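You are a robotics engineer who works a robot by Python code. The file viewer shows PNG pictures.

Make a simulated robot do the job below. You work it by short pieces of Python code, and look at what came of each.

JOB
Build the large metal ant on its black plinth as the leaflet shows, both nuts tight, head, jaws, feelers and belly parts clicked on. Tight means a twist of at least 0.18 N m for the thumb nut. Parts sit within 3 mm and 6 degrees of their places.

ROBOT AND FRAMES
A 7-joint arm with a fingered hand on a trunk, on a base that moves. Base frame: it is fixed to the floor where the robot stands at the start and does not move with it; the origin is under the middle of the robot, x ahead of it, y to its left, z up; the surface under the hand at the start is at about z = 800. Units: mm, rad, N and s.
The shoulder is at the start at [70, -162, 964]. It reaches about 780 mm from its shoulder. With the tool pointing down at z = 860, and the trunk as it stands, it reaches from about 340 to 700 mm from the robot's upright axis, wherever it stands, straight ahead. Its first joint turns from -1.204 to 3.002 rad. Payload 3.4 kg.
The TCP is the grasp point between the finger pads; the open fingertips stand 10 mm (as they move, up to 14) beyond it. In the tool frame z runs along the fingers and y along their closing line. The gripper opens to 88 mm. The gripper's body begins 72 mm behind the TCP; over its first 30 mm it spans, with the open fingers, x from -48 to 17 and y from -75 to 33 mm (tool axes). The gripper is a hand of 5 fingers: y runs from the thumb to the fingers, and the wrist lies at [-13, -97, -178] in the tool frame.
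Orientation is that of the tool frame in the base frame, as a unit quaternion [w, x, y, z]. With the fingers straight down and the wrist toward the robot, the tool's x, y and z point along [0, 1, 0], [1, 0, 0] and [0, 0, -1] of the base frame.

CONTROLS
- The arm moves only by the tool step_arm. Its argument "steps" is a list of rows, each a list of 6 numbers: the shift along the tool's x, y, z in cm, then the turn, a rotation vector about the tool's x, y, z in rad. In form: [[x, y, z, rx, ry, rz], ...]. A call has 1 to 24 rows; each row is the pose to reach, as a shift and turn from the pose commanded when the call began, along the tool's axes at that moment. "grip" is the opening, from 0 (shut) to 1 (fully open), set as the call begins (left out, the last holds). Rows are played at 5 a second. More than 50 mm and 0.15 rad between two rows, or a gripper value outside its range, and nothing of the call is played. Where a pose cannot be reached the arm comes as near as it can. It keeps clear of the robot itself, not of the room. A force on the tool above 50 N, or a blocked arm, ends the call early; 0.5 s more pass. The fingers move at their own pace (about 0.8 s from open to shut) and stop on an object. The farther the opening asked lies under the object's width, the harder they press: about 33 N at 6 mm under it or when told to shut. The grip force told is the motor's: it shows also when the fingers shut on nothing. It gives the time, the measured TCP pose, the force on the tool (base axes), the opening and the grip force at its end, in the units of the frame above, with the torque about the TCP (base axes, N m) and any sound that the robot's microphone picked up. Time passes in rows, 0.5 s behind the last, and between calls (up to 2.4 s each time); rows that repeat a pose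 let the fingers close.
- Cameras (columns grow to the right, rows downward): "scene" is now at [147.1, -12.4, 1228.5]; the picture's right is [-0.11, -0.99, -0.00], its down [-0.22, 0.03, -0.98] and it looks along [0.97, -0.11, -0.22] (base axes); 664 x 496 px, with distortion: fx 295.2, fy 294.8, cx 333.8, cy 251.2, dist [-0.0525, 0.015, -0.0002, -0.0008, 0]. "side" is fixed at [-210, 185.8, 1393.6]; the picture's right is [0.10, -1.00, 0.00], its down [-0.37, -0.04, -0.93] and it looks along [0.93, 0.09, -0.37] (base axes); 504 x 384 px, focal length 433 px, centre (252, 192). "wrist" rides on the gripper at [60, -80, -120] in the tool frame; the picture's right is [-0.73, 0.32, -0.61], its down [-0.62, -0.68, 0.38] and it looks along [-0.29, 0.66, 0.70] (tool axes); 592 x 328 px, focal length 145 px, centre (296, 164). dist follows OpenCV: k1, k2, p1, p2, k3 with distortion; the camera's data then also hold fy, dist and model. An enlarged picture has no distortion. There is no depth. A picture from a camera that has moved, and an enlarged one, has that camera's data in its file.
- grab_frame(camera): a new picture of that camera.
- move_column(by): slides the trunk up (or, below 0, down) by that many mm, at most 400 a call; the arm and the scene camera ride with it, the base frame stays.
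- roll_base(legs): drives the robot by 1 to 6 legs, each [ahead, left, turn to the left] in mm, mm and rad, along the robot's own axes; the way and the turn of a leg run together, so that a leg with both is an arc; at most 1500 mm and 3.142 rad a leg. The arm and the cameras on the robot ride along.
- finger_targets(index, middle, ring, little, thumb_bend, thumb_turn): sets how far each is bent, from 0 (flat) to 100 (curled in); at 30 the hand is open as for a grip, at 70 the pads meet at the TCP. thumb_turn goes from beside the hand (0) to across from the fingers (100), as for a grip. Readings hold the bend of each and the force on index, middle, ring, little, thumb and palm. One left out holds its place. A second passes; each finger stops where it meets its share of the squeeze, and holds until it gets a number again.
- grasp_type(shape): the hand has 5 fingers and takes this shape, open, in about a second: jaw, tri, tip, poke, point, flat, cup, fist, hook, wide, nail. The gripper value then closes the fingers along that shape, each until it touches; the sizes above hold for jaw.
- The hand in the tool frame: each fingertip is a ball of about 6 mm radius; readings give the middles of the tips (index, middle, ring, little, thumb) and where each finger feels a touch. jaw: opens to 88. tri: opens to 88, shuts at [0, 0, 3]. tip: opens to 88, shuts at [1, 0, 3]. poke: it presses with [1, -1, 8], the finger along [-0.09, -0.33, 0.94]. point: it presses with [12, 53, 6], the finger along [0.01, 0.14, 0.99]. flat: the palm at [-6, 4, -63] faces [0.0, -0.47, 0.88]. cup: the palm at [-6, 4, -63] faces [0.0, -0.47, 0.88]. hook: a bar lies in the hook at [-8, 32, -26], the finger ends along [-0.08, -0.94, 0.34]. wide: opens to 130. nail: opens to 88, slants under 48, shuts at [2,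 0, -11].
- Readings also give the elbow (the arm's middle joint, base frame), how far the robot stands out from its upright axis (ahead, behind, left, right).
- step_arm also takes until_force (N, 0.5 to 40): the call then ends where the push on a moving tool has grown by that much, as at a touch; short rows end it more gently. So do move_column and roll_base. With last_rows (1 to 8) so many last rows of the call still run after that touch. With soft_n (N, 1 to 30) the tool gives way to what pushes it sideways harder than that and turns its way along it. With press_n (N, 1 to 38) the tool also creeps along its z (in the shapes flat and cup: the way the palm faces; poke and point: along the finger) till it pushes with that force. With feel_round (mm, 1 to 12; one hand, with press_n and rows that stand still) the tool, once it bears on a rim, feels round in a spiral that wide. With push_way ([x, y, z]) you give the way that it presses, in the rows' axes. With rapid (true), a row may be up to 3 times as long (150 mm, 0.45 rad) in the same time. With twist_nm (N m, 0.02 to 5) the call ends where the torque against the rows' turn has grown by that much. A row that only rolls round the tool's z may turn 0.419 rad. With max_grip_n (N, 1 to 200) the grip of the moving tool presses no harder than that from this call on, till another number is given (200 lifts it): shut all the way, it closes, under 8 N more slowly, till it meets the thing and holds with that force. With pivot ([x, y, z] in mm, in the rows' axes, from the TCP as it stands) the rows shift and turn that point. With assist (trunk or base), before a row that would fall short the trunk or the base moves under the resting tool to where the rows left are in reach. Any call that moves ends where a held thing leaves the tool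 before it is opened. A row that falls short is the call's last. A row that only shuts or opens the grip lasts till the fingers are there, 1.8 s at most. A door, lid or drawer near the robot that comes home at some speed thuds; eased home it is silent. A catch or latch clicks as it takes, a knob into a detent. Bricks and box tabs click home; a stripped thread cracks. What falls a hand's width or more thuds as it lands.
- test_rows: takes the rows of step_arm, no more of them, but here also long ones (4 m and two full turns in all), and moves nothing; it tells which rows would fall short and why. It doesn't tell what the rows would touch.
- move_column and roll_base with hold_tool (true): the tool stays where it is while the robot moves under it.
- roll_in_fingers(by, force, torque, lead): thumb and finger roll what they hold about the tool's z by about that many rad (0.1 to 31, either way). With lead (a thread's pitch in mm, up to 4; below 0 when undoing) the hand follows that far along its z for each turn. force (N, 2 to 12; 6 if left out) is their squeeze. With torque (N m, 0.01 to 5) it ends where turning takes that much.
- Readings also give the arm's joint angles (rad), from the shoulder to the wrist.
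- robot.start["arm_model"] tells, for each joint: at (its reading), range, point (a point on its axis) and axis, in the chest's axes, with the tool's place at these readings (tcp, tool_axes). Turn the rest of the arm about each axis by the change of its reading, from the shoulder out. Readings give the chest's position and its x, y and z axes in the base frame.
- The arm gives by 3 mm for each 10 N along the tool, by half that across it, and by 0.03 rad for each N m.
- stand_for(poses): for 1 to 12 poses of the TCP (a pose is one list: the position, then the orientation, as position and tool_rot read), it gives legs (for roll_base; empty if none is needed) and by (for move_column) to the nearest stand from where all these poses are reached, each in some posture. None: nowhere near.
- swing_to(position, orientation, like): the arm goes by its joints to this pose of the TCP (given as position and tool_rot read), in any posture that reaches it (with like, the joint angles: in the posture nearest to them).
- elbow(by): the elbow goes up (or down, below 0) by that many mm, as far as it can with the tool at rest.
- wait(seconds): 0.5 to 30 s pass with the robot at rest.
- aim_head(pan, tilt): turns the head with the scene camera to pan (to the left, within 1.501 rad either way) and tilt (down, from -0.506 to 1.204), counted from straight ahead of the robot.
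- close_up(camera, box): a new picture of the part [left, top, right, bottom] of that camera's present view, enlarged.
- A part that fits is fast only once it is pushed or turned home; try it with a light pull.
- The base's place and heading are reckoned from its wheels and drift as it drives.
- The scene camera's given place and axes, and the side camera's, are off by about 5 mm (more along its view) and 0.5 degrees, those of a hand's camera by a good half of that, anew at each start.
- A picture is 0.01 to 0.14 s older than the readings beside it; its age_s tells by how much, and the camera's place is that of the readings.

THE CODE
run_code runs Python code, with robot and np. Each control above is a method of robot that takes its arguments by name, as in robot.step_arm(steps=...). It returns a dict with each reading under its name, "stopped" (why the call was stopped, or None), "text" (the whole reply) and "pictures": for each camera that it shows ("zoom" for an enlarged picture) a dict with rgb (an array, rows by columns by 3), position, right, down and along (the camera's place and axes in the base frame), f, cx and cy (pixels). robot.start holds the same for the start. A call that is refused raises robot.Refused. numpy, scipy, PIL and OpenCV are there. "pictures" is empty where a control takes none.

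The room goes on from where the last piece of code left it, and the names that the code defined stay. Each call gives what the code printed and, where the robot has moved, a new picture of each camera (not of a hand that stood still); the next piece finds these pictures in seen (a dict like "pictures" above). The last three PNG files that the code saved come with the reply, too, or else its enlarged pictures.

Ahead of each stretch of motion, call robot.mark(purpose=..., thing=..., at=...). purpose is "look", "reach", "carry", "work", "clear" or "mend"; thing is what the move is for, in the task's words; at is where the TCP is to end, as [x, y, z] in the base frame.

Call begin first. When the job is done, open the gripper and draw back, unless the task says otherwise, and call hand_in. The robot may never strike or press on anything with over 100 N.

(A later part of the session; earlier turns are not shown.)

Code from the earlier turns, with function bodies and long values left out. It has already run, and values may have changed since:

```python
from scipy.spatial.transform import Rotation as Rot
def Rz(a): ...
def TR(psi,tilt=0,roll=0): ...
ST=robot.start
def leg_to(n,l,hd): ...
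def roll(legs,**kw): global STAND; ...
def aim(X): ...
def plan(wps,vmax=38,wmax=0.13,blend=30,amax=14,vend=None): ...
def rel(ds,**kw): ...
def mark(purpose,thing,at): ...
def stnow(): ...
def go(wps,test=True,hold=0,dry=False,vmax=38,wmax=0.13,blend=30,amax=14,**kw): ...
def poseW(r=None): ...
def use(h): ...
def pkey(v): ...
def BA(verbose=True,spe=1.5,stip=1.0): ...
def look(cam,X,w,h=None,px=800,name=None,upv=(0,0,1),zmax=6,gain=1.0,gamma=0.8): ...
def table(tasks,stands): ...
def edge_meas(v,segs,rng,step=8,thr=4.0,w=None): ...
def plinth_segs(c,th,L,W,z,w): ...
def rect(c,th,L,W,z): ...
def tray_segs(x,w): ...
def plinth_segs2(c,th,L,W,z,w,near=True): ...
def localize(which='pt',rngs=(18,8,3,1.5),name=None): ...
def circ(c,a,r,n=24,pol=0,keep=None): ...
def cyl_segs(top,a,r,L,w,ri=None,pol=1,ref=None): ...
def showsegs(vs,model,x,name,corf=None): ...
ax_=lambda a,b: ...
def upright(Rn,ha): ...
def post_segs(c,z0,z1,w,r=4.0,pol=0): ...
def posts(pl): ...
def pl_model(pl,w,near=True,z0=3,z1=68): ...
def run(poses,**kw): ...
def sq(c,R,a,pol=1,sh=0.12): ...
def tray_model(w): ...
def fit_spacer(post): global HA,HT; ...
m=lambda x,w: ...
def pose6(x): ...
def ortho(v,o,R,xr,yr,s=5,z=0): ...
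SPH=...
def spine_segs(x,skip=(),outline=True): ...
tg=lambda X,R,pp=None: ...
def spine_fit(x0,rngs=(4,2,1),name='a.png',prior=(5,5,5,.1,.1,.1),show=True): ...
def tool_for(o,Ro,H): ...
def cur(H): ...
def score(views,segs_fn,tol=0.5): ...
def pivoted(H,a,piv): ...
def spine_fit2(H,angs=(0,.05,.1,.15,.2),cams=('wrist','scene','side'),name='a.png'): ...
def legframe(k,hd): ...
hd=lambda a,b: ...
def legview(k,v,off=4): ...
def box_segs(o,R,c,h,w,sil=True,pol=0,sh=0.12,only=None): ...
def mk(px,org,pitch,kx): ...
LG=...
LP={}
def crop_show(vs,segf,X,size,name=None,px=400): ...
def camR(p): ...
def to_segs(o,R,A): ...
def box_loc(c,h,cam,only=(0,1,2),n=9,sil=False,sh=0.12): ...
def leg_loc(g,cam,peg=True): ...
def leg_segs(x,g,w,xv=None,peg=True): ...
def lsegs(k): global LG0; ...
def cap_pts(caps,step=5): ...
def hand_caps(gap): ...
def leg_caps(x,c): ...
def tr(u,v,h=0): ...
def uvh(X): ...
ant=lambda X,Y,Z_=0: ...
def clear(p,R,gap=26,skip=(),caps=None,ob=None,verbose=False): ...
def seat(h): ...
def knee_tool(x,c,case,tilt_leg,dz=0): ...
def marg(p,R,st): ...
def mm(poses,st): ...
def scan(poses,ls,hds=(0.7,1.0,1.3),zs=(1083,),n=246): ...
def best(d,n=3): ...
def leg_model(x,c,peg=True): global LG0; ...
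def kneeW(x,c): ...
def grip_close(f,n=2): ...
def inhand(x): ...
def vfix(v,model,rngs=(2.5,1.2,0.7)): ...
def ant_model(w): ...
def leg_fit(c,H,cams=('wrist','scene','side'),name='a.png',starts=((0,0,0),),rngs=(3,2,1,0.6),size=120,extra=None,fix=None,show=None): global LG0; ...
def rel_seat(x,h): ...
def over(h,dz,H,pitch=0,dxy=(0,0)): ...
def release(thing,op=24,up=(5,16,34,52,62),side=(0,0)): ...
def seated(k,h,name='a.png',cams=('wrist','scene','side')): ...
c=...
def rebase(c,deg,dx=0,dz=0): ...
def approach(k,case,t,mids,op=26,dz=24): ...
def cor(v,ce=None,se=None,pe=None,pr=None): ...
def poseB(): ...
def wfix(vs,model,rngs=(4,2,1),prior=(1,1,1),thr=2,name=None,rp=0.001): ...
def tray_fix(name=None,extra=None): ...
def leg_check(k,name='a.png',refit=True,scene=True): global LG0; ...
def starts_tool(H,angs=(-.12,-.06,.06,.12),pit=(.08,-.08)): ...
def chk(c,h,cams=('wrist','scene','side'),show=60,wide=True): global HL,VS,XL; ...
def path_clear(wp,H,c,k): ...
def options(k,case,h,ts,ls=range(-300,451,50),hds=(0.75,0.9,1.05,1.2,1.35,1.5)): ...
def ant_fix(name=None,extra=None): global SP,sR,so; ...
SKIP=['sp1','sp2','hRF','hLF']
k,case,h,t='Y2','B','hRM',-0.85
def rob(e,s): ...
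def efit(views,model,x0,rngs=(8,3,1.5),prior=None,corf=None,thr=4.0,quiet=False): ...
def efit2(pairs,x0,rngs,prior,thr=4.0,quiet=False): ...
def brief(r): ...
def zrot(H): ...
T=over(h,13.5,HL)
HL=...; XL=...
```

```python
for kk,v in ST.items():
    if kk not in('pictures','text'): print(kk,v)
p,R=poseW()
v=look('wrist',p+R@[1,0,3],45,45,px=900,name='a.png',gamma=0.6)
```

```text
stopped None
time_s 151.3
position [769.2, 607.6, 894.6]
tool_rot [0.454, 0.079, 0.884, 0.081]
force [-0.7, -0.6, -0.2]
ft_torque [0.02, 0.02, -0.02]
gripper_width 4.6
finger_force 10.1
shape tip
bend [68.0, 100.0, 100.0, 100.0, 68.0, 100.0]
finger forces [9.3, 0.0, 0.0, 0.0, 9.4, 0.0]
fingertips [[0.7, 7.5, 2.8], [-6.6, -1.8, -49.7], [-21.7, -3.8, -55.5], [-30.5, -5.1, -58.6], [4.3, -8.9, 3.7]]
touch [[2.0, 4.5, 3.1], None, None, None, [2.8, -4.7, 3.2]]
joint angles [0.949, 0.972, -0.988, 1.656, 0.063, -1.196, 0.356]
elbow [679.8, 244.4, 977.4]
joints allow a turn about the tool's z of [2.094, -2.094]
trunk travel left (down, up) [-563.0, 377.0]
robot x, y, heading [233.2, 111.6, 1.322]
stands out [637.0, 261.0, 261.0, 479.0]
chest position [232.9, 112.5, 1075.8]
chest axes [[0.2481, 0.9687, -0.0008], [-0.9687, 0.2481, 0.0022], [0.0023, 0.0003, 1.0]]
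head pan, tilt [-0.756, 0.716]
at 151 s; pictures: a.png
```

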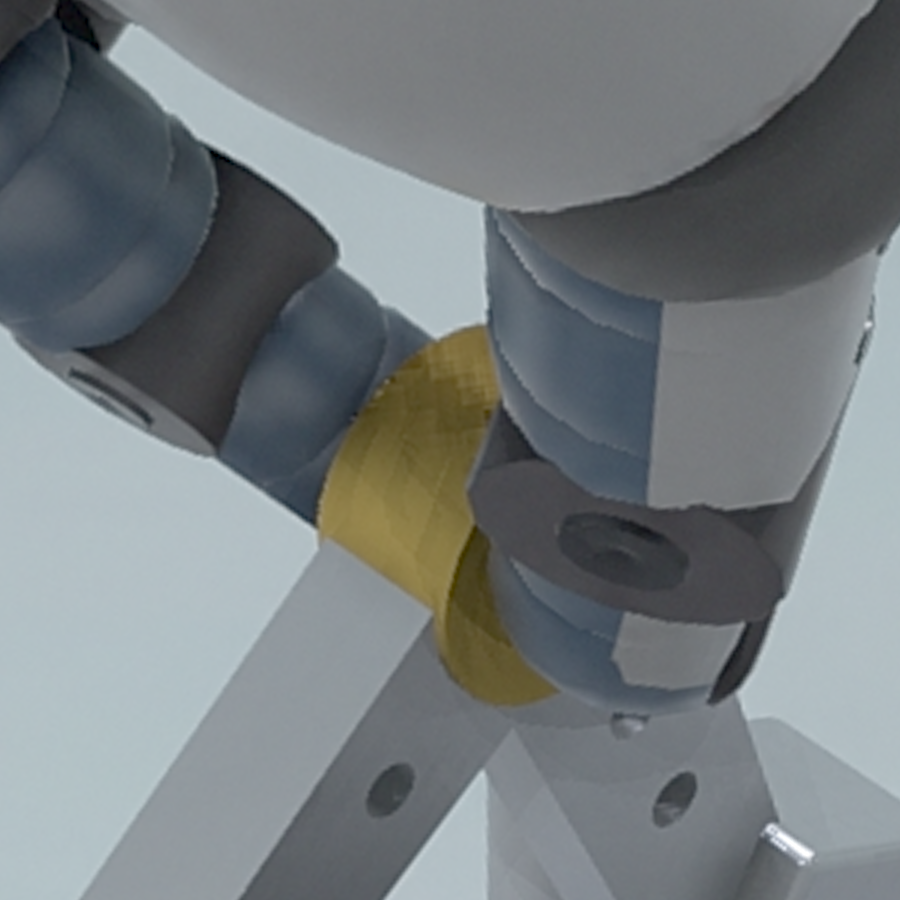

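```python
def Hturn(H,a,piv):
    Q=Rz(a);return (piv+Q@(H[0]-piv),Q@H[1])
def over2(h,dz,H,res,piv,frac=1.0,tipl=10.5):
    """tool pose: orientation for the part turned back by res about tool z; frac=1 centres the leaning part's tip, frac=0 the upright part"""
    H2=Hturn(H,-res,piv);p,R=over(h,dz,H2);tp=np.array([0,0,-tipl])
    d=R@((H[0]+H[1]@tp)-(H2[0]+H2[1]@tp));return p-frac*d,R
piv=HL[0]+HL[1]@[LG['Y'][0],0,LG['Y'][1]]
T=over2(h,14.5,HL,np.radians(6),piv);print(T[0],poseW()[0],clear(T[0],T[1],gap=8,skip=(k,)))
r=go([T],amax=6,vmax=12,wmax=0.07)
XL,HL,VS=None,HL,None
ant_fix();XL,HL,VS=leg_fit('Y',HL,cams=('wrist',),starts=starts_tool(HL,(-0.5,-0.4,-0.3,-0.2,-0.1,0.1),(0.08,-0.08)),fix=ant_model,extra=lambda w:sq(ant(*SPH[h]),pose6(seat(h))[1],8.55),show=70,rngs=(5,3,2,1,0.6));rel_seat(XL,h);print(ST['fingertips'],HL[1][:,1])
```

```text
[747.27 627.39 895.42] [747.4  626.88 894.81] [(30.2, 'R1')]
stopped: no | time_s=153.3 force=[-0.3, -0.1, 0.0] gripper_width=5.6 finger forces=[9.5, 0.0, 0.1, 0.0, 9.4, 0.0] joint angles=[1.13, 1.0, -1.09, 1.58, 0.47, -1.16, -0.11] elbow [ 722.   60. 1004.]
   > touch: [[2.9, 4.8, 2.5], -, -, -, [3.0, -5.2, 1.5]]
   at [746.27 627.11 896.85] off [-0.99 -0.28  1.43] deg [ 0.17  0.17 -0.07]
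efit n 412 median 0.05 inliers 0.95 | hand fix [ 1.29  0.44 -0.72] [ 0.07 -0.13  0.05] spine moved [0.06 0.09] -0.05
view fixes []
69; 85; 259; 260; 78; 74; 37; 55; 68; efit n 286 median 0.03 inliers 0.98 | leg [782.75 624.87 862.69] [189.32  -1.79  14.27] knee in tool [ 2.71 -0.63  2.53]
peg root in socket frame [ 1.59  4.87 15.57] tip [1.6  7.47 5.4 ] yaw,pitch,roll [ 6.65 -1.79 14.27]
[[3.0, 8.1, 4.3], [-6.6, -1.8, -49.7], [-21.7, -3.8, -55.5], [-30.5, -5.1, -58.6], [2.3, -9.5, 1.7]] [-0.1  -0.99 -0.08]
at 153 s; pictures: scene, wrist, side, a.png
```

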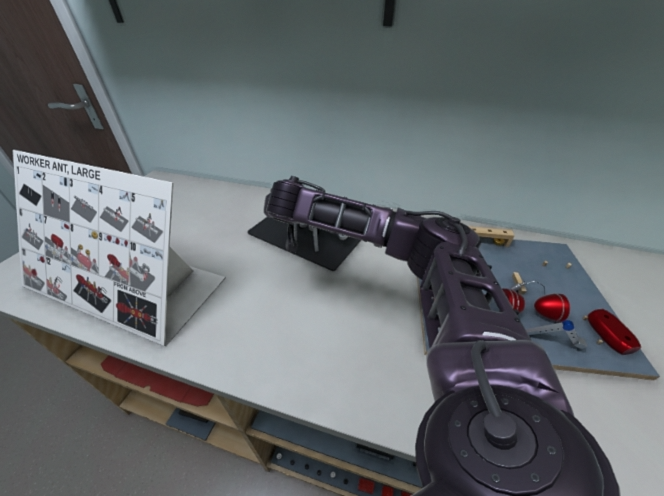

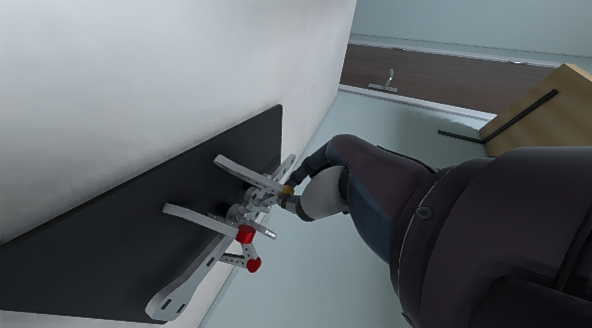

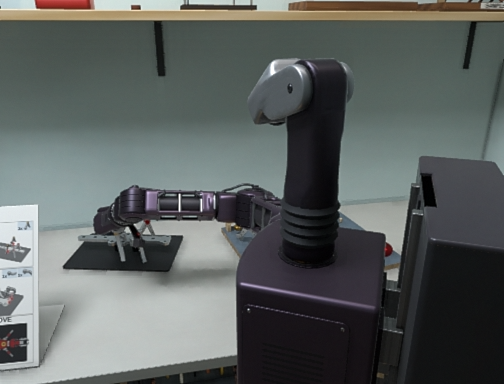

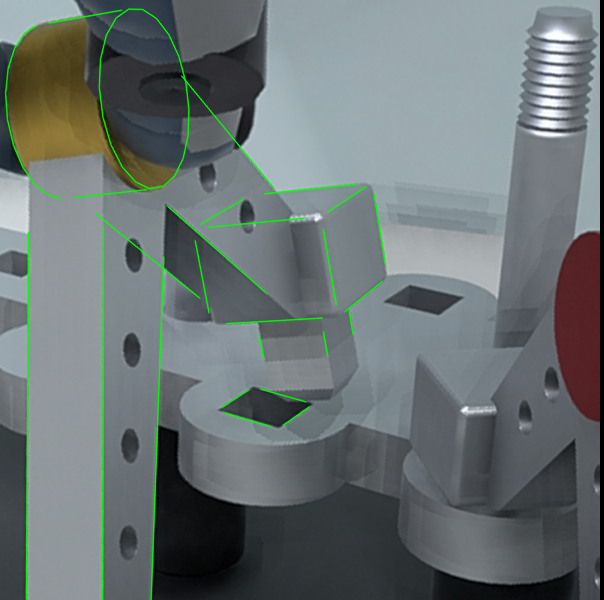

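```python
def tipW(H,tipl=10.5):
    o,Rl=pose6(cur(H));return o+Rl@[0,0,-tipl]
def ease(n): 
    s=np.arange(1,n+1)/n;return 0.5-0.5*np.cos(np.pi*s)
d=ant(*SPH[h])+[0,0,2.0]-tipW(HL);print(d)
r=rel([d*s for s in ease(6)],until_force=2)
def chk2(c,h,angs=(-0.4,-0.3,-0.2,-0.1,0.1,0.2,0.3,0.4),cams=('wrist',),show=60):
    global XL,HL,VS
    ant_fix();XL,HL,VS=leg_fit(c,HL,cams=cams,starts=starts_tool(HL,angs,(0.08,-0.08)),fix=ant_model,extra=lambda w:sq(ant(*SPH[h]),pose6(seat(h))[1],8.55),show=show,rngs=(5,3,2,1,0.6));rel_seat(XL,h);print(ST['fingertips'][0],ST['fingertips'][4],'leg y in tool',HL[1][:,1])
chk2('Y',h)
```

```text
[ 1.25  7.54 -3.4 ]
stopped: no | time_s=154.8 force=[0.4, 0.4, -0.8] gripper_width=5.8 finger forces=[9.5, 0.0, 0.0, 0.0, 9.4, 0.1] joint angles=[1.13, 0.97, -1.09, 1.54, 0.46, -1.14, -0.12] elbow [ 721.   64. 1004.]
   > touch: [[2.4, 5.3, 3.1], -, -, -, [3.0, -5.6, 2.4]]
   at [748.49 634.84 891.9 ]
efit n 341 median 0.04 inliers 0.93 | hand fix [-0.51  1.22  0.31] [ 0.03 -0.09  0.01] spine moved [-0.   -0.06] 0.01
view fixes []
248; 63; 63; 69; 83; 248; 86; 73; 58; 248; 248; efit n 275 median 0.03 inliers 0.96 | leg [783.46 632.74 858.23] [-171.88   -1.76   13.37] knee in tool [ 2.87 -0.66  2.49]
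peg root in socket frame [ 0.5  -3.03 11.11] tip [ 0.58 -0.58  0.9 ] yaw,pitch,roll [ 5.44 -1.76 13.37]
[3.0, 8.1, 4.3] [2.3, -9.5, 1.7] leg y in tool [-0.08 -0.99 -0.09]
at 155 s; pictures: scene, wrist, side, a.png
```

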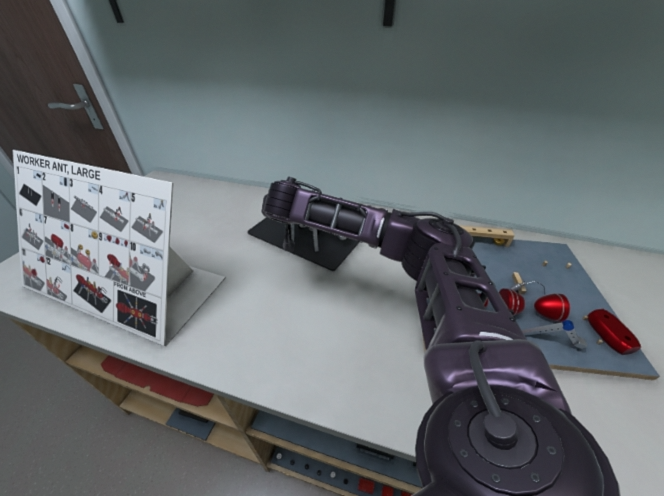

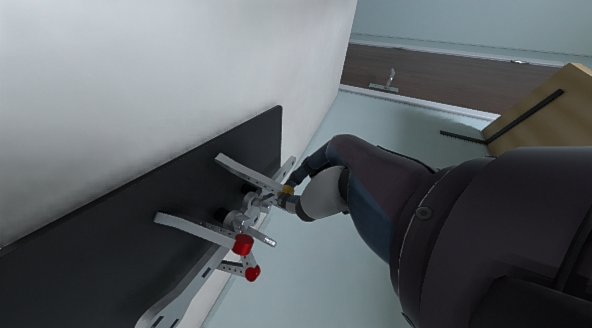

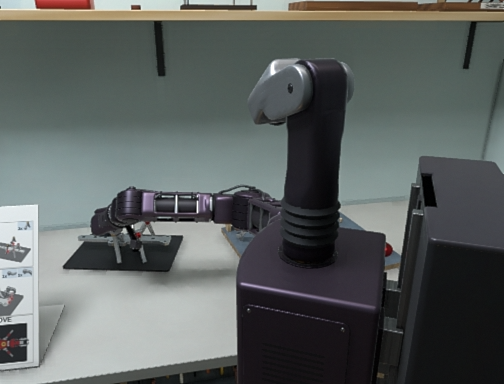

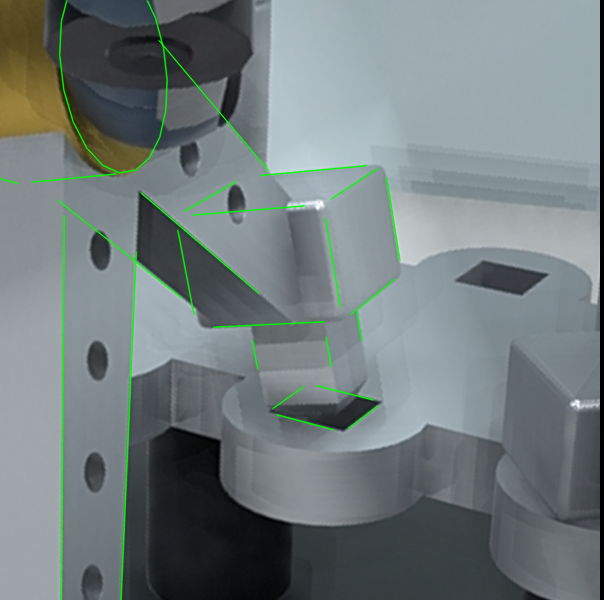

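```python
def lean_in(h,H,zs,fs,tipl=10.5):
    """poses: tip on the hole's axis at heights zs, the lean taken out by fractions fs"""
    p,R=poseW();Rf=over(h,0,H)[1];rv=Rot.from_matrix(Rf@R.T).as_rotvec();tp=H[0]+H[1]@[0,0,-tipl];out=[]
    for z,f in zip(zs,fs):
        Rr=Rot.from_rotvec(rv*f).as_matrix()@R;out.append((ant(*SPH[h])+[0,0,z]-Rr@tp,Rr))
    return out
ps=lean_in(h,HL,(0.3,-1,-2.2,-2.6,-3,-3.4,-3.8,-4.3,-4.8),(0,0,0.05,0.18,0.36,0.56,0.75,0.88,0.92))
mark('work','yellow leg',over(h,0,HL)[0])
r=run(ps,until_force=3)
chk2('Y',h)
```

```text
stopped: no | time_s=156.9 force=[0.3, 0.1, 0.8] gripper_width=4.9 finger forces=[9.2, 0.1, 0.1, 0.1, 9.1, 0.0] joint angles=[1.0, 1.01, -1.04, 1.64, 0.21, -1.11, 0.19] elbow [719.  48. 985.]
   > touch: [[1.7, 4.0, 3.4], -, -, -, [1.8, -5.4, 2.4]]
   at [748.39 628.84 886.73] off [0.18 0.   0.1 ] deg [-0.29 -0.09  0.28]
efit n 339 median 0.03 inliers 0.90 | hand fix [ 0.96 -0.02 -0.15] [-0.08 -0.05 -0.  ] spine moved [-0.02 -0.01] 0.01
view fixes []
59; 49; 42; 55; 74; 214; 54; 57; 57; 153; 75; efit n 239 median 0.03 inliers 0.95 | leg [789.07 631.46 858.74] [-181.32    7.47   -8.63] knee in tool [ 1.85 -0.76  2.99]
peg root in socket frame [-5.06 -1.5  11.62] tip [-6.52 -2.98  1.32] yaw,pitch,roll [-4.01  7.47 -8.63]
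[2.3, 6.9, 3.7] [2.3, -9.5, 1.7] leg y in tool [ 0.1  -0.99 -0.04]
at 157 s; pictures: scene, wrist, side, a.png
```

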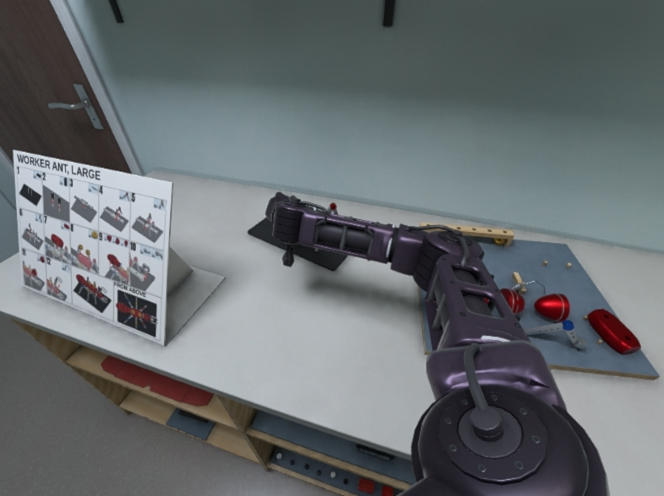

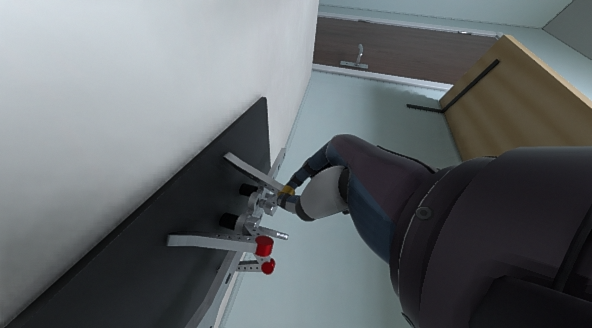

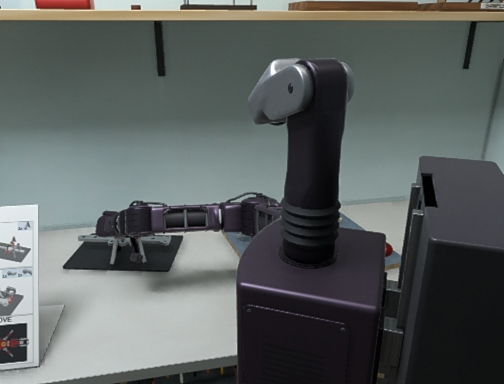

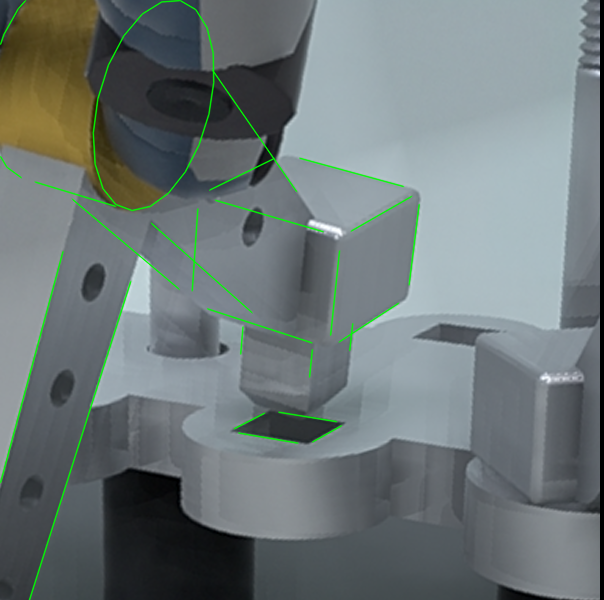

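```python
def aim_tip(h,H,tip_off,gz=0.5,tipl=10.5):
    """tool pose: pitch taken out fully, the lean about tool z only by the share gz (the leg follows further by itself)"""
    p,R=poseW();Rf=over(h,0,H)[1];rv=R.T@Rot.from_matrix(Rf@R.T).as_rotvec();a=rv[2]
    piv=H[0]+H[1]@[LG[c][0],0,LG[c][1]];H2=Hturn(H,0,piv)
    # expected in-hand turn: the part of the lean that the tool does not take
    H2=Hturn(H,a*(1-gz),piv);Rt=over(h,0,H2)[1];tp=H2[0]+H2[1]@[0,0,-tipl];so_,Rs=pose6(seat(h))
    return ant(*SPH[h])+Rs@tip_off-Rt@tp,Rt
c='Y'
T=aim_tip(h,HL,[1.3,0,4.0]);p,R=poseW();print(T[0]-p,np.degrees(R.T@Rot.from_matrix(T[1]@R.T).as_rotvec()))
mark('mend','yellow leg',T[0])
rv=Rot.from_matrix(T[1]@R.T).as_rotvec()
ps=[(p+[0,0,2.0],R)]+[(p+[0,0,2.0]+(T[0]-p-[0,0,2.0])*s+[0,0,1.5*np.sin(np.pi*s)],Rot.from_rotvec(rv*s).as_matrix()@R) for s in ease(6)]
r=run(ps);chk2('Y',h)
```

```text
[-2.16  0.43  8.21] [ 2.7   8.25 -4.07]
stopped: no | time_s=158.6 force=[-0.7, 0.6, -0.9] gripper_width=4.7 finger forces=[9.1, 0.0, 0.1, 0.0, 9.2, 0.0] joint angles=[1.08, 1.0, -1.02, 1.58, 0.47, -1.14, 0.03] elbow [723.  57. 996.]
   > touch: [[0.3, 3.8, 3.2], -, -, -, [0.7, -4.8, 2.6]]
   at [746.94 629.33 894.06] off [ 0.66  0.67 -0.89] deg [ 0.13  0.29 -0.33]
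efit n 369 median 0.05 inliers 0.95 | hand fix [-0.17 -1.08  0.97] [-0.02 -0.1  -0.  ] spine moved [-0.11 -0.01] -0.00
view fixes []
81; 65; 74; 261; 261; 67; 60; 57; 41; 81; 69; efit n 282 median 0.03 inliers 0.99 | leg [781.38 628.08 859.8 ] [185.38  -4.65   5.55] knee in tool [ 0.96 -0.89  2.76]
peg root in socket frame [ 2.66  1.51 12.68] tip [3.46 2.56 2.26] yaw,pitch,roll [ 2.7  -4.65  5.55]
[2.2, 8.4, 2.7] [0.1, -9.5, 2.3] leg y in tool [-0.08 -0.99 -0.06]
at 159 s; pictures: scene, wrist, side, a.png
```

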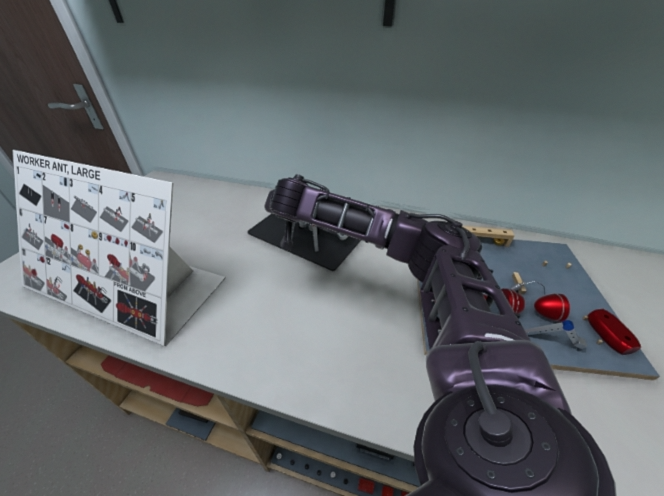

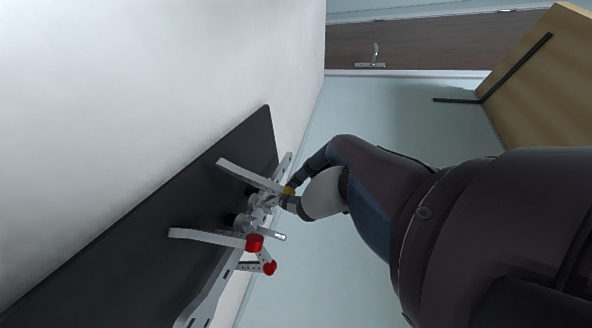

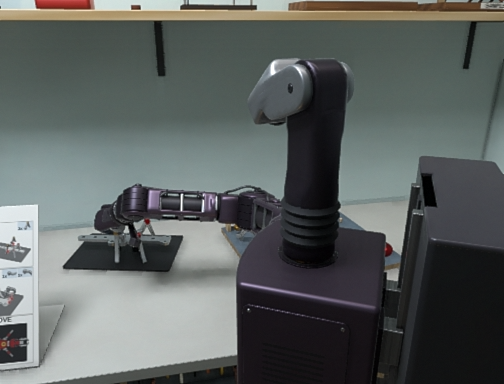

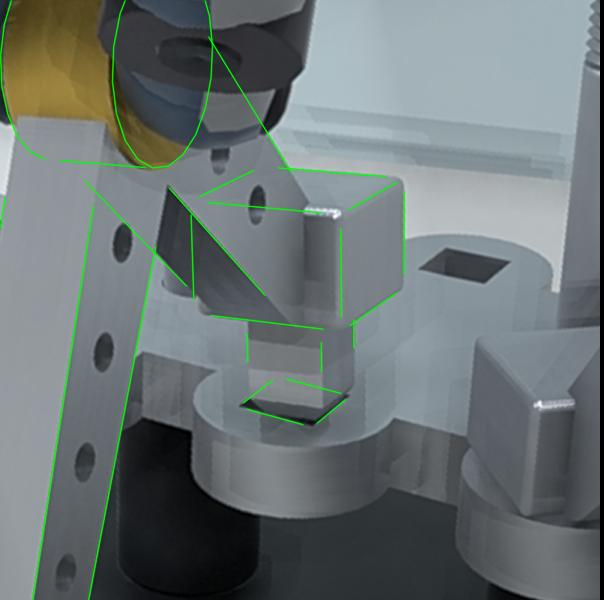

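```python
so_,Rs=pose6(seat(h));t0=tipW(HL);hole=ant(*SPH[h])
d1=hole+Rs@[1.1,0.2,2.0]-t0
mark('work','yellow leg',over(h,0,HL)[0])
r=rel([d1*s for s in ease(4)]+[d1+Rs@q for q in ([0,0,-1],[0,0,-2.2],[0,0.1,-3.4],[0,0.2,-4.6])],until_force=2.5)
chk2('Y',h)
```

```text
stopped: no | time_s=160.5 force=[0.5, -0.4, 0.8] gripper_width=4.7 finger forces=[9.0, 0.1, 0.0, 0.0, 9.2, 0.1] joint angles=[1.08, 0.99, -1.02, 1.55, 0.46, -1.12, 0.03] elbow [721.  59. 997.]
   > touch: [[0.4, 3.8, 3.7], -, -, -, [1.4, -4.3, 3.4]]
   at [747.97 632.06 889.44]
efit n 342 median 0.03 inliers 0.92 | hand fix [ 0.14  0.04 -0.06] [0.05 0.   0.  ] spine moved [-0.05  0.03] -0.01
view fixes []
253; 51; 63; 73; 253; 79; 63; 66; 50; 253; 253; efit n 279 median 0.03 inliers 0.97 | leg [784.1  630.82 855.51] [-175.66   -2.9     5.68] knee in tool [ 1.07 -0.92  2.77]
peg root in socket frame [-0.23 -1.07  8.39] tip [ 0.27 -0.02 -2.05] yaw,pitch,roll [ 1.66 -2.9   5.68]
[2.2, 8.4, 2.7] [1.0, -9.4, 1.5] leg y in tool [-0.07 -0.99 -0.08]
at 161 s; pictures: scene, wrist, side, a.png
```

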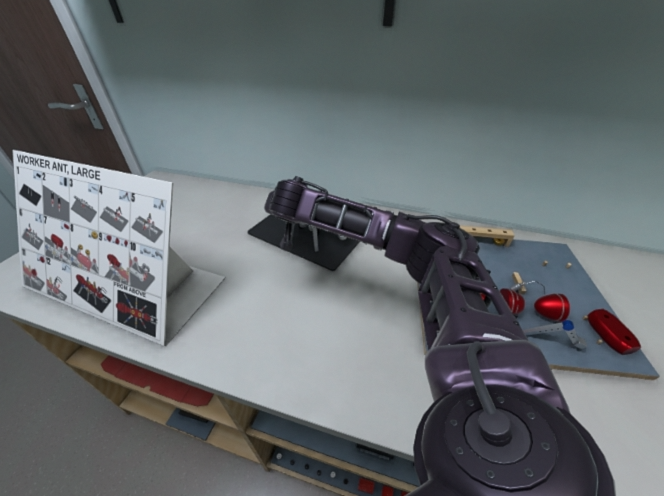

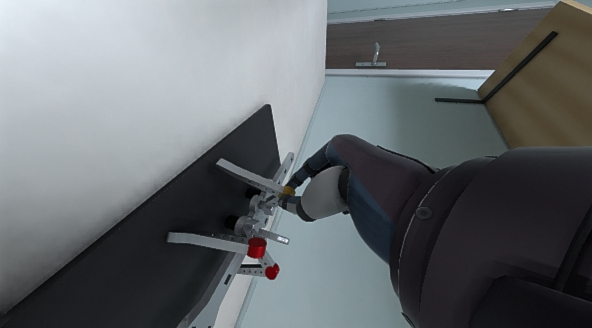

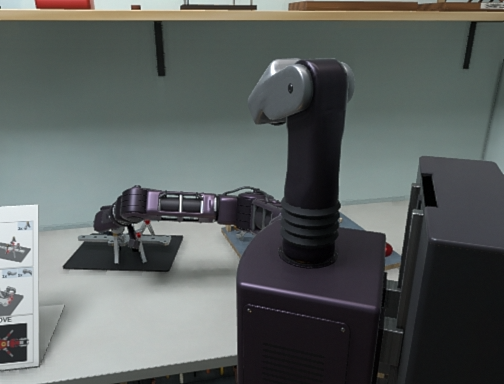

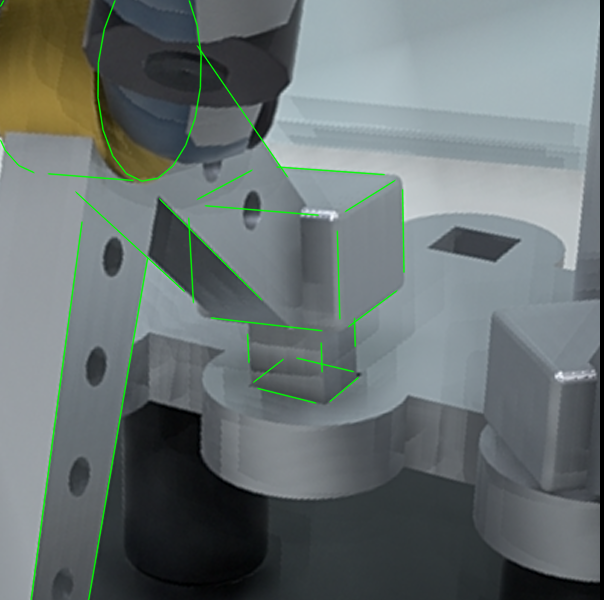

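```python
def knee_now(H,c): 
    o,Rl=pose6(cur(H));return o+Rl@[LG[c][0],0,LG[c][1]]
def knee_seat(h,c):
    o,Rl=pose6(seat(h));return o+Rl@[LG[c][0],0,LG[c][1]]
d=knee_seat(h,c)-knee_now(HL,c);print(d)
def home_rows(d,over_=0.7):
    out=[]
    for fz,fl in ((0.1,0.15),(0.22,0.42),(0.36,0.72),(0.52,0.92),(0.72,1),(0.9,1),(1,1)):
        out.append(np.array([d[0]*fl,d[1]*fl,d[2]*fz]))
    return out+[d+[0,0,-over_]]
r=rel(home_rows(d),until_force=3)
chk2('Y',h,angs=(-0.2,-0.1,0.1,0.2))
```

```text
[ -1.57  -3.12 -10.  ]
stopped: no | time_s=162.3 force=[-0.2, 0.0, -0.4] gripper_width=4.6 finger forces=[9.4, 0.0, 0.0, 0.1, 8.9, 0.0] joint angles=[1.05, 1.0, -1.02, 1.57, 0.44, -1.11, 0.06] elbow [721.  53. 992.]
   > touch: [[2.7, 4.6, 2.5], -, -, -, [2.8, -5.2, 2.5]]
   at [747.04 628.06 879.85]
efit n 348 median 0.05 inliers 0.89 | hand fix [ 1.12 -0.54  0.02] [ 0.02 -0.09 -0.06] spine moved [-0.05 -0.04] 0.37
view fixes []
212; 68; 61; 212; 68; 212; 212; efit n 240 median 0.04 inliers 0.97 | leg [783.79 629.27 847.98] [-175.58    1.12   -0.56] knee in tool [ 1.81 -1.33  2.16]
peg root in socket frame [0.11 0.28 0.86] tip [-0.1   0.18 -9.64] yaw,pitch,roll [ 1.37  1.12 -0.56]
[2.0, 7.0, 3.0] [1.7, -9.6, 1.6] leg y in tool [ 0.01 -1.   -0.01]
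at 162 s; pictures: scene, wrist, side, a.png
```

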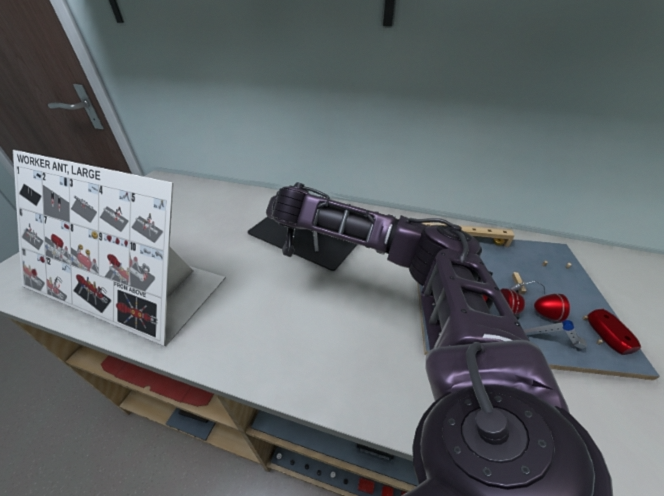

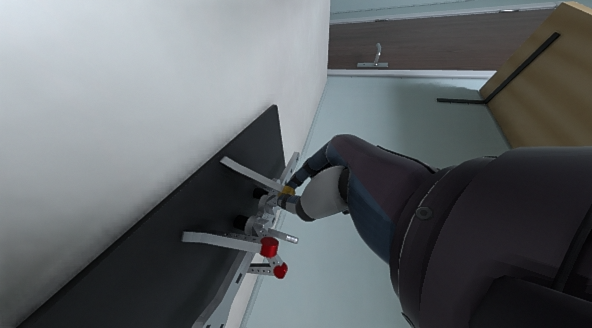

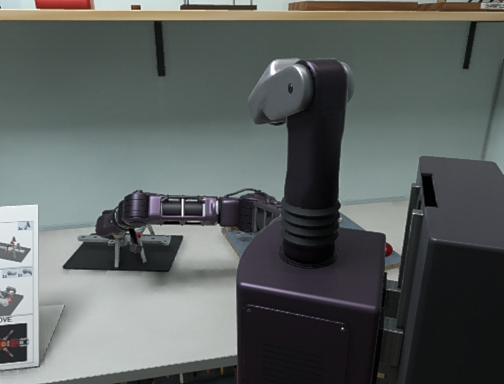

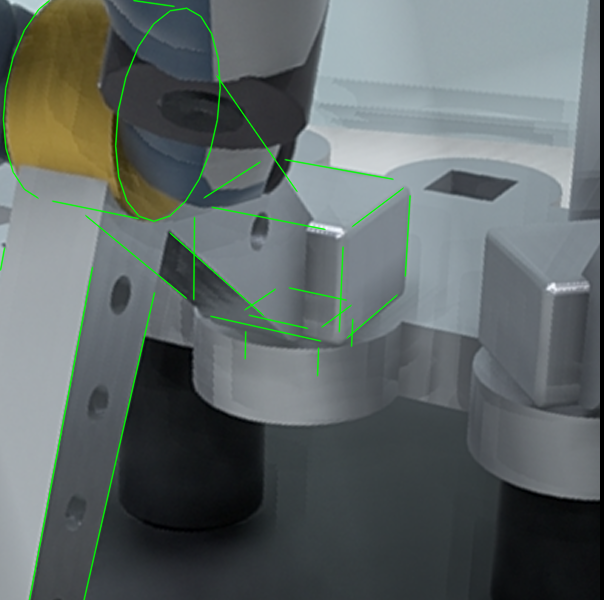

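```python
release('yellow leg'); seated('Y2','hRM'); SKIP.append('hRM')
```

```text
stopped: no | time_s=165.2 force=[0.3, 0.2, 0.3] gripper_width=23.0 finger forces=[0.0, 0.0, 0.1, 0.0, 0.1, 0.0] joint angles=[1.17, 1.0, -0.98, 1.6, 0.54, -1.23, -0.04] elbow [ 726.   60. 1017.]
   at [746.71 627.53 941.31]
efit n 527 median 0.04 inliers 0.96 | hand fix [ 0.67 -0.01 -0.58] [ 0.05 -0.03  0.07] spine moved [0.08 0.1 ] 0.01
view fixes [[-0.13, -0.17], [0.03, -0.15]]
efit n 545 median 0.08 inliers 0.97 | leg [784.12 629.52 847.26] [-175.29    0.34    0.09] knee in tool [45.51 -1.41 44.93]
peg root in socket frame [-0.16  0.15  0.14] tip [ -0.22   0.16 -10.36] yaw,pitch,roll [1.65 0.34 0.09]
at 165 s; pictures: scene, wrist, side, a.png
```

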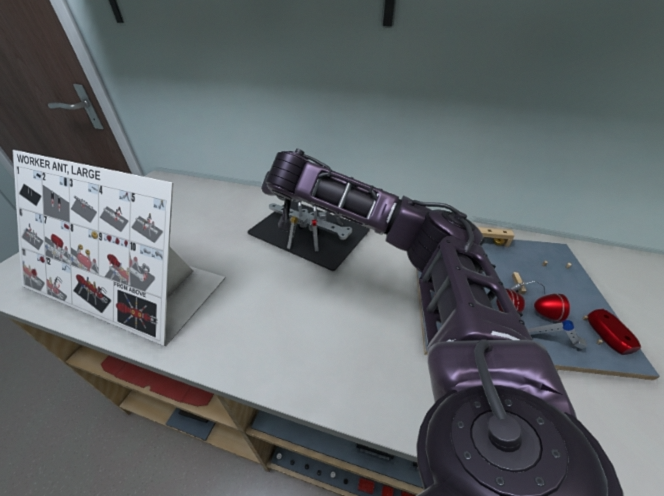

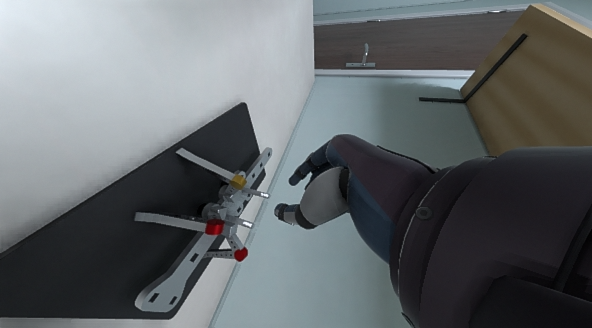

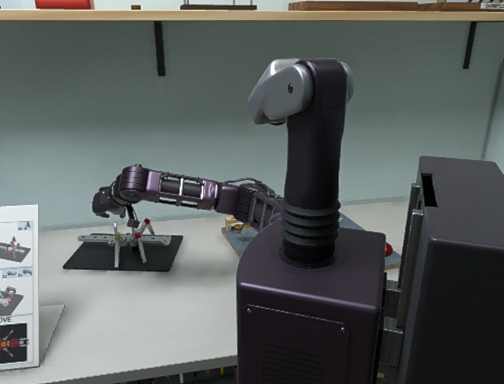

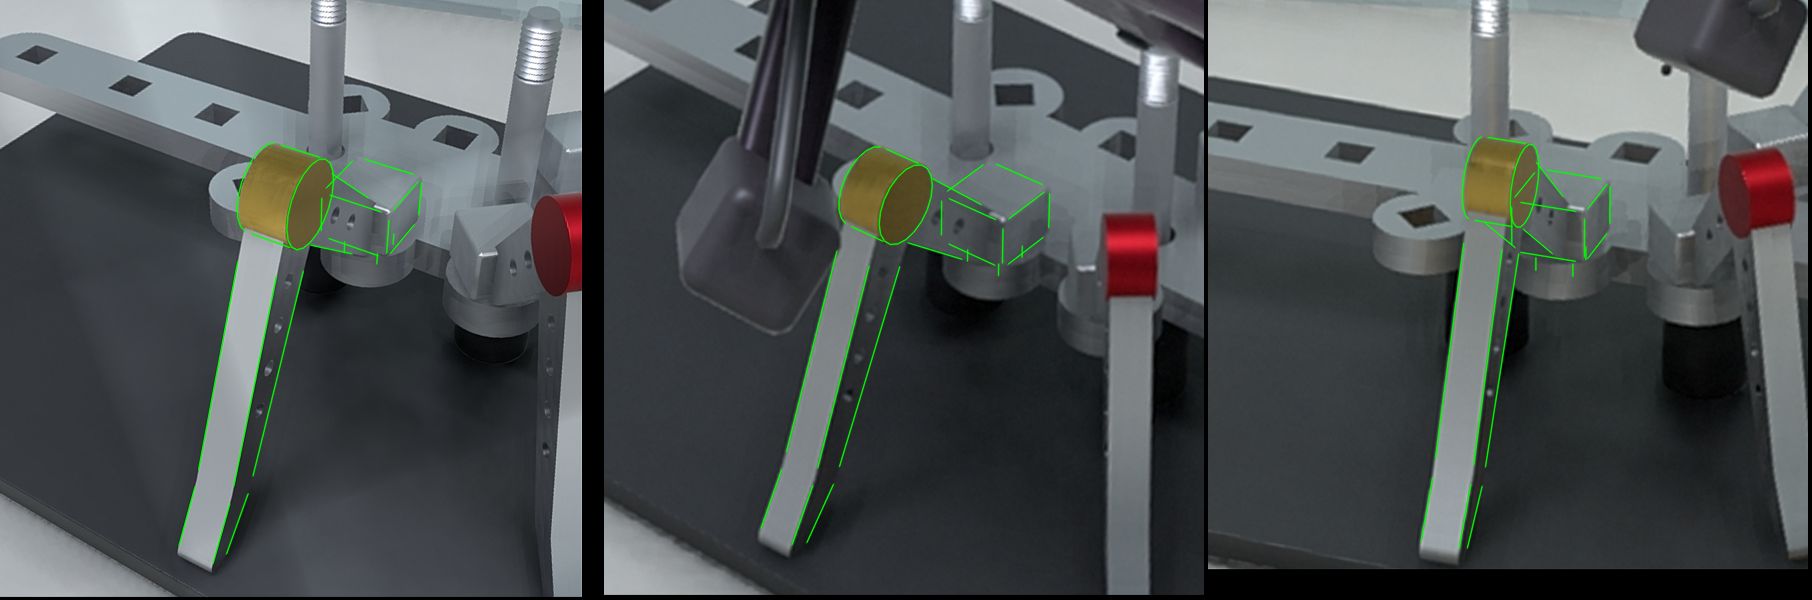

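```python
print(stnow(), {k_:np.round(v,2).tolist() for k_,v in LP.items()})
print('Y1 A');options('Y1','A','hLM',(-0.8,-0.6,-0.4,-0.2,0),ls=range(100,451,50),hds=(0.9,1.1,1.3,1.5))
print('B1 A');options('B1','A','hLR',(-0.9,-0.7,-0.5),ls=range(100,451,50),hds=(0.9,1.1,1.3,1.5))
print('B2 B');options('B2','B','hRR',(-0.6,-0.3,0),ls=range(100,451,50),hds=(0.7,0.9,1.1,1.3,1.5))
```

```text
(np.float64(249.3372596776452), np.float64(43.317111561507154), np.float64(1.3528102732190388), 1075.6) {'B1': [820.75, 246.43, 827.51, -1.05, -0.28, -0.0], 'B2': [792.81, 4.37, 827.26, 1.84, -0.28, 0.0], 'Y1': [881.57, 323.67, 827.83, -1.92, -0.35, -0.0], 'Y2': [784.12, 629.52, 847.26, -3.06, 0.01, 0.0], 'R1': [785.26, 600.35, 847.28, -2.34, 0.0, -0.0], 'R2': [829.3, 601.88, 847.51, -0.71, 0.0, -0.0]}
Y1 A
t -0.80 pick [((350, 1.5, 1083), 0.14), ((400, 1.5, 1083), 0.04)] place [((200, 0.9, 1083), 0.79), ((100, 1.1, 1083), 0.76)] both [((350, 1.5, 1083), 0.14), ((400, 1.5, 1083), 0.04), ((100, 0.9, 1083), -1.0), ((100, 1.1, 1083), -1.0)] now -1.00 0.71 [(28.1, 'rack')] [(8.4, 'R2')]
t -0.60 pick [((400, 1.5, 1083), 0.27), ((350, 1.5, 1083), 0.25)] place [((300, 0.9, 1083), 0.73), ((200, 1.1, 1083), 0.73)] both [((400, 1.5, 1083), 0.27), ((350, 1.5, 1083), 0.25), ((300, 1.5, 1083), 0.11), ((400, 1.3, 1083), 0.06)] now -1.00 0.55 [(35.8, 'rack')] [(9.5, 'R2')]
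t -0.40 pick [((350, 1.5, 1083), 0.48), ((400, 1.5, 1083), 0.47)] place [((200, 1.1, 1083), 0.62), ((150, 1.3, 1083), 0.61)] both [((350, 1.5, 1083), 0.48), ((400, 1.5, 1083), 0.47), ((400, 1.3, 1083), 0.35), ((300, 1.5, 1083), 0.34)] now -1.00 0.07 [(41.8, 'rack')] [(10.8, 'R2')]
t -0.20 pick [((400, 1.5, 1083), 0.52), ((400, 1.3, 1083), 0.49)] place [((250, 1.3, 1083), 0.4), ((200, 1.5, 1083), 0.34)] both [((350, 1.5, 1083), 0.33), ((300, 1.5, 1083), 0.32), ((350, 1.3, 1083), 0.29), ((200, 1.5, 1083), 0.24)] now -1.00 -1.00 [(44.5, 'floor')] [(12.1, 'R2')]
t 0.00 pick [((450, 1.3, 1083), 0.54), ((400, 1.3, 1083), 0.47)] place [((100, 0.9, 1083), -1.0), ((100, 1.1, 1083), -1.0)] both [((100, 0.9, 1083), -1.0), ((100, 1.1, 1083), -1.0), ((100, 1.3, 1083), -1.0), ((100, 1.5, 1083), -1.0)] now -1.00 -1.00 [(44.4, 'floor')] [(13.4, 'R2')]
B1 A
t -0.90 pick [((450, 0.9, 1083), 0.51), ((450, 1.3, 1083), 0.46)] place [((200, 1.3, 1083), 0.48), ((250, 1.3, 1083), 0.47)] both [((400, 1.1, 1083), 0.36), ((350, 1.1, 1083), 0.33), ((350, 1.3, 1083), 0.3), ((350, 1.5, 1083), 0.3)] now -1.00 -1.00 [(9.0, 'head')] [(16.3, 'posts')]
t -0.70 pick [((450, 0.9, 1083), 0.57), ((400, 0.9, 1083), 0.54)] place [((250, 1.5, 1083), 0.27), ((300, 1.3, 1083), 0.23)] both [((300, 1.5, 1083), 0.22), ((350, 1.3, 1083), 0.2), ((300, 1.3, 1083), 0.2), ((250, 1.3, 1083), 0.18)] now -1.00 -1.00 [(15.9, 'head')] [(27.9, 'posts')]
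t -0.50 pick [((450, 0.9, 1083), 0.58), ((400, 0.9, 1083), 0.58)] place [((100, 0.9, 1083), -1.0), ((100, 1.1, 1083), -1.0)] both [((100, 0.9, 1083), -1.0), ((100, 1.1, 1083), -1.0), ((100, 1.3, 1083), -1.0), ((100, 1.5, 1083), -1.0)] now 0.09 -1.00 [(23.3, 'head')] [(36.9, 'spine')]
B2 B
t -0.60 pick [((350, 0.7, 1083), 0.58), ((300, 0.7, 1083), 0.55)] place [((450, 1.3, 1083), 0.45), ((400, 1.5, 1083), 0.43)] both [((400, 0.7, 1083), 0.33), ((250, 0.7, 1083), 0.33), ((300, 0.7, 1083), 0.32), ((350, 0.7, 1083), 0.3)] now -1.00 0.03 [(24.0, 'bel2')] [(33.5, 'Y2')]
t -0.30 pick [((300, 0.7, 1083), 0.55), ((250, 0.7, 1083), 0.54)] place [((450, 1.3, 1083), 0.58), ((300, 1.5, 1083), 0.56)] both [((300, 0.7, 1083), 0.46), ((350, 0.7, 1083), 0.42), ((250, 0.7, 1083), 0.41), ((300, 0.9, 1083), 0.38)] now -1.00 0.29 [(23.8, 'bel2')] [(33.3, 'Y2')]
t 0.00 pick [((100, 0.7, 1083), 0.57), ((150, 0.7, 1083), 0.57)] place [((300, 1.5, 1083), 0.59), ((400, 0.7, 1083), 0.58)] both [((250, 0.7, 1083), 0.5), ((250, 0.9, 1083), 0.38), ((300, 0.7, 1083), 0.37), ((250, 1.1, 1083), 0.35)] now 0.01 0.44 [(23.2, 'bel2')] [(30.0, 'Y2')]
at 165 s; pictures: none, as the robot has not moved
```

```python
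s0=stnow();s1=(246,350,1.5,1083)
sts=[tuple(np.array(s0)*(1-f)+np.array(s1)*f) for f in (0,.25,.5,.75,1)]
for P in [(800,520,985),(830,450,985),(850,400,985)]:
    for psi in (1.3,1.0,0.7,0.4):
        for tl in (-0.4,-0.1):
            print(P,psi,tl,[round(mm([(np.array(P,float),TR(psi,tl))],s),2) for s in sts])
```

```text
(800, 520, 985) 1.3 -0.4 [np.float64(0.29), np.float64(0.53), np.float64(0.54), np.float64(0.43), np.float64(0.28)]
(800, 520, 985) 1.3 -0.1 [np.float64(0.32), np.float64(0.59), np.float64(0.55), np.float64(0.43), np.float64(0.32)]
(800, 520, 985) 1.0 -0.4 [np.float64(0.17), np.float64(0.02), np.float64(0.45), np.float64(0.4), np.float64(0.29)]
(800, 520, 985) 1.0 -0.1 [np.float64(0.3), np.float64(0.53), np.float64(0.52), np.float64(0.41), np.float64(0.3)]
(800, 520, 985) 0.7 -0.4 [np.float64(0.07), -1, np.float64(0.39), np.float64(0.37), np.float64(0.29)]
(800, 520, 985) 0.7 -0.1 [np.float64(0.17), -1, np.float64(0.47), np.float64(0.39), np.float64(0.31)]
(800, 520, 985) 0.4 -0.4 [-1, -1, np.float64(0.07), np.float64(0.32), np.float64(0.29)]
(800, 520, 985) 0.4 -0.1 [np.float64(0.06), -1, np.float64(0.39), np.float64(0.38), np.float64(0.28)]
(830, 450, 985) 1.3 -0.4 [np.float64(0.13), np.float64(0.54), np.float64(0.46), np.float64(0.32), np.float64(0.24)]
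(830, 450, 985) 1.3 -0.1 [np.float64(0.25), np.float64(0.58), np.float64(0.48), np.float64(0.36), np.float64(0.32)]
(830, 450, 985) 1.0 -0.4 [np.float64(0.03), np.float64(0.48), np.float64(0.46), np.float64(0.33), np.float64(0.22)]
(830, 450, 985) 1.0 -0.1 [np.float64(0.13), np.float64(0.53), np.float64(0.48), np.float64(0.37), np.float64(0.28)]
(830, 450, 985) 0.7 -0.4 [-1, np.float64(0.41), np.float64(0.38), np.float64(0.33), np.float64(0.22)]
(830, 450, 985) 0.7 -0.1 [np.float64(0.07), np.float64(0.46), np.float64(0.45), np.float64(0.34), np.float64(0.24)]
(830, 450, 985) 0.4 -0.4 [-1, -1, np.float64(0.35), np.float64(0.33), np.float64(0.24)]
(830, 450, 985) 0.4 -0.1 [-1, np.float64(0.39), np.float64(0.42), np.float64(0.35), np.float64(0.23)]
(850, 400, 985) 1.3 -0.4 [np.float64(0.58), np.float64(0.51), np.float64(0.39), np.float64(0.29), np.float64(0.3)]
(850, 400, 985) 1.3 -0.1 [np.float64(0.57), np.float64(0.51), np.float64(0.43), np.float64(0.35), np.float64(0.17)]
(850, 400, 985) 1.0 -0.4 [np.float64(0.51), np.float64(0.49), np.float64(0.4), np.float64(0.3), np.float64(0.2)]
(850, 400, 985) 1.0 -0.1 [np.float64(0.59), np.float64(0.52), np.float64(0.43), np.float64(0.33), np.float64(0.35)]
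(850, 400, 985) 0.7 -0.4 [-1, np.float64(0.42), np.float64(0.37), np.float64(0.3), np.float64(0.21)]
(850, 400, 985) 0.7 -0.1 [np.float64(0.51), np.float64(0.47), np.float64(0.41), np.float64(0.3), np.float64(0.27)]
(850, 400, 985) 0.4 -0.4 [-1, np.float64(0.31), np.float64(0.36), np.float64(0.3), np.float64(0.23)]
(850, 400, 985) 0.4 -0.1 [-1, np.float64(0.43), np.float64(0.4), np.float64(0.29), np.float64(0.23)]
at 165 s; pictures: none, as the robot has not moved
```

```python
k,case,h,t,c='Y1','A','hLM',-0.4,'Y'
mark('reach','yellow leg',kneeW(LP[k],c))
wp=[(poseW()[0]+[5,-15,30],poseW()[1]),(np.array([805,510,990.]),TR(1.1,-0.2))]
print(min(clear(*a,36) for a in plan(wp)))
r=go(wp,blend=25)
r=roll([leg_to(246,350,1.5)],hold_tool=True)
r=aim([850,430,830]);vs=localize('pt',rngs=(14,6,3,1.5),name='a.png');print(poseW(),stnow())
```

```text
[(56.8, 'Y2')]
stopped: no | time_s=167.6 force=[-0.3, -0.2, 0.1] gripper_width=23.0 finger forces=[0.0, 0.0, 0.1, 0.0, 0.0, 0.0] joint angles=[1.46, 1.3, -1.1, 1.51, 1.09, -1.4, 0.33] elbow [ 728.  -21. 1080.]
   at [805.56 510.36 991.87] off [0.56 0.36 1.87] deg [-0.11 -0.1   0.31]
stopped: no | time_s=174.6 force=[0.3, -0.1, 0.2] gripper_width=23.0 finger forces=[0.0, 0.0, 0.0, 0.0, 0.0, 0.0] joint angles=[1.58, 2.23, -1.23, 1.53, 1.58, -1.25, -0.38] elbow [ 608.  115. 1085.]
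stand 6 [246.33 364.25   0.  ] 1.4938102732190388
efit n 265 median 0.06 inliers 0.89 | stand 6 change [0.54 0.71] 0.09146090893835183 base [246.63 363.63   0.  ] 1.4954065672168797
(array([807.05, 515.79, 991.96]), array([[-0.87,  0.45,  0.18],
       [ 0.44,  0.89, -0.09],
       [-0.2 ,  0.  , -0.98]])) (np.float64(246.62599266518984), np.float64(363.62562593822383), np.float64(1.4954065672168797), 1074.3)
at 176 s; pictures: scene, wrist, side, a.png
```

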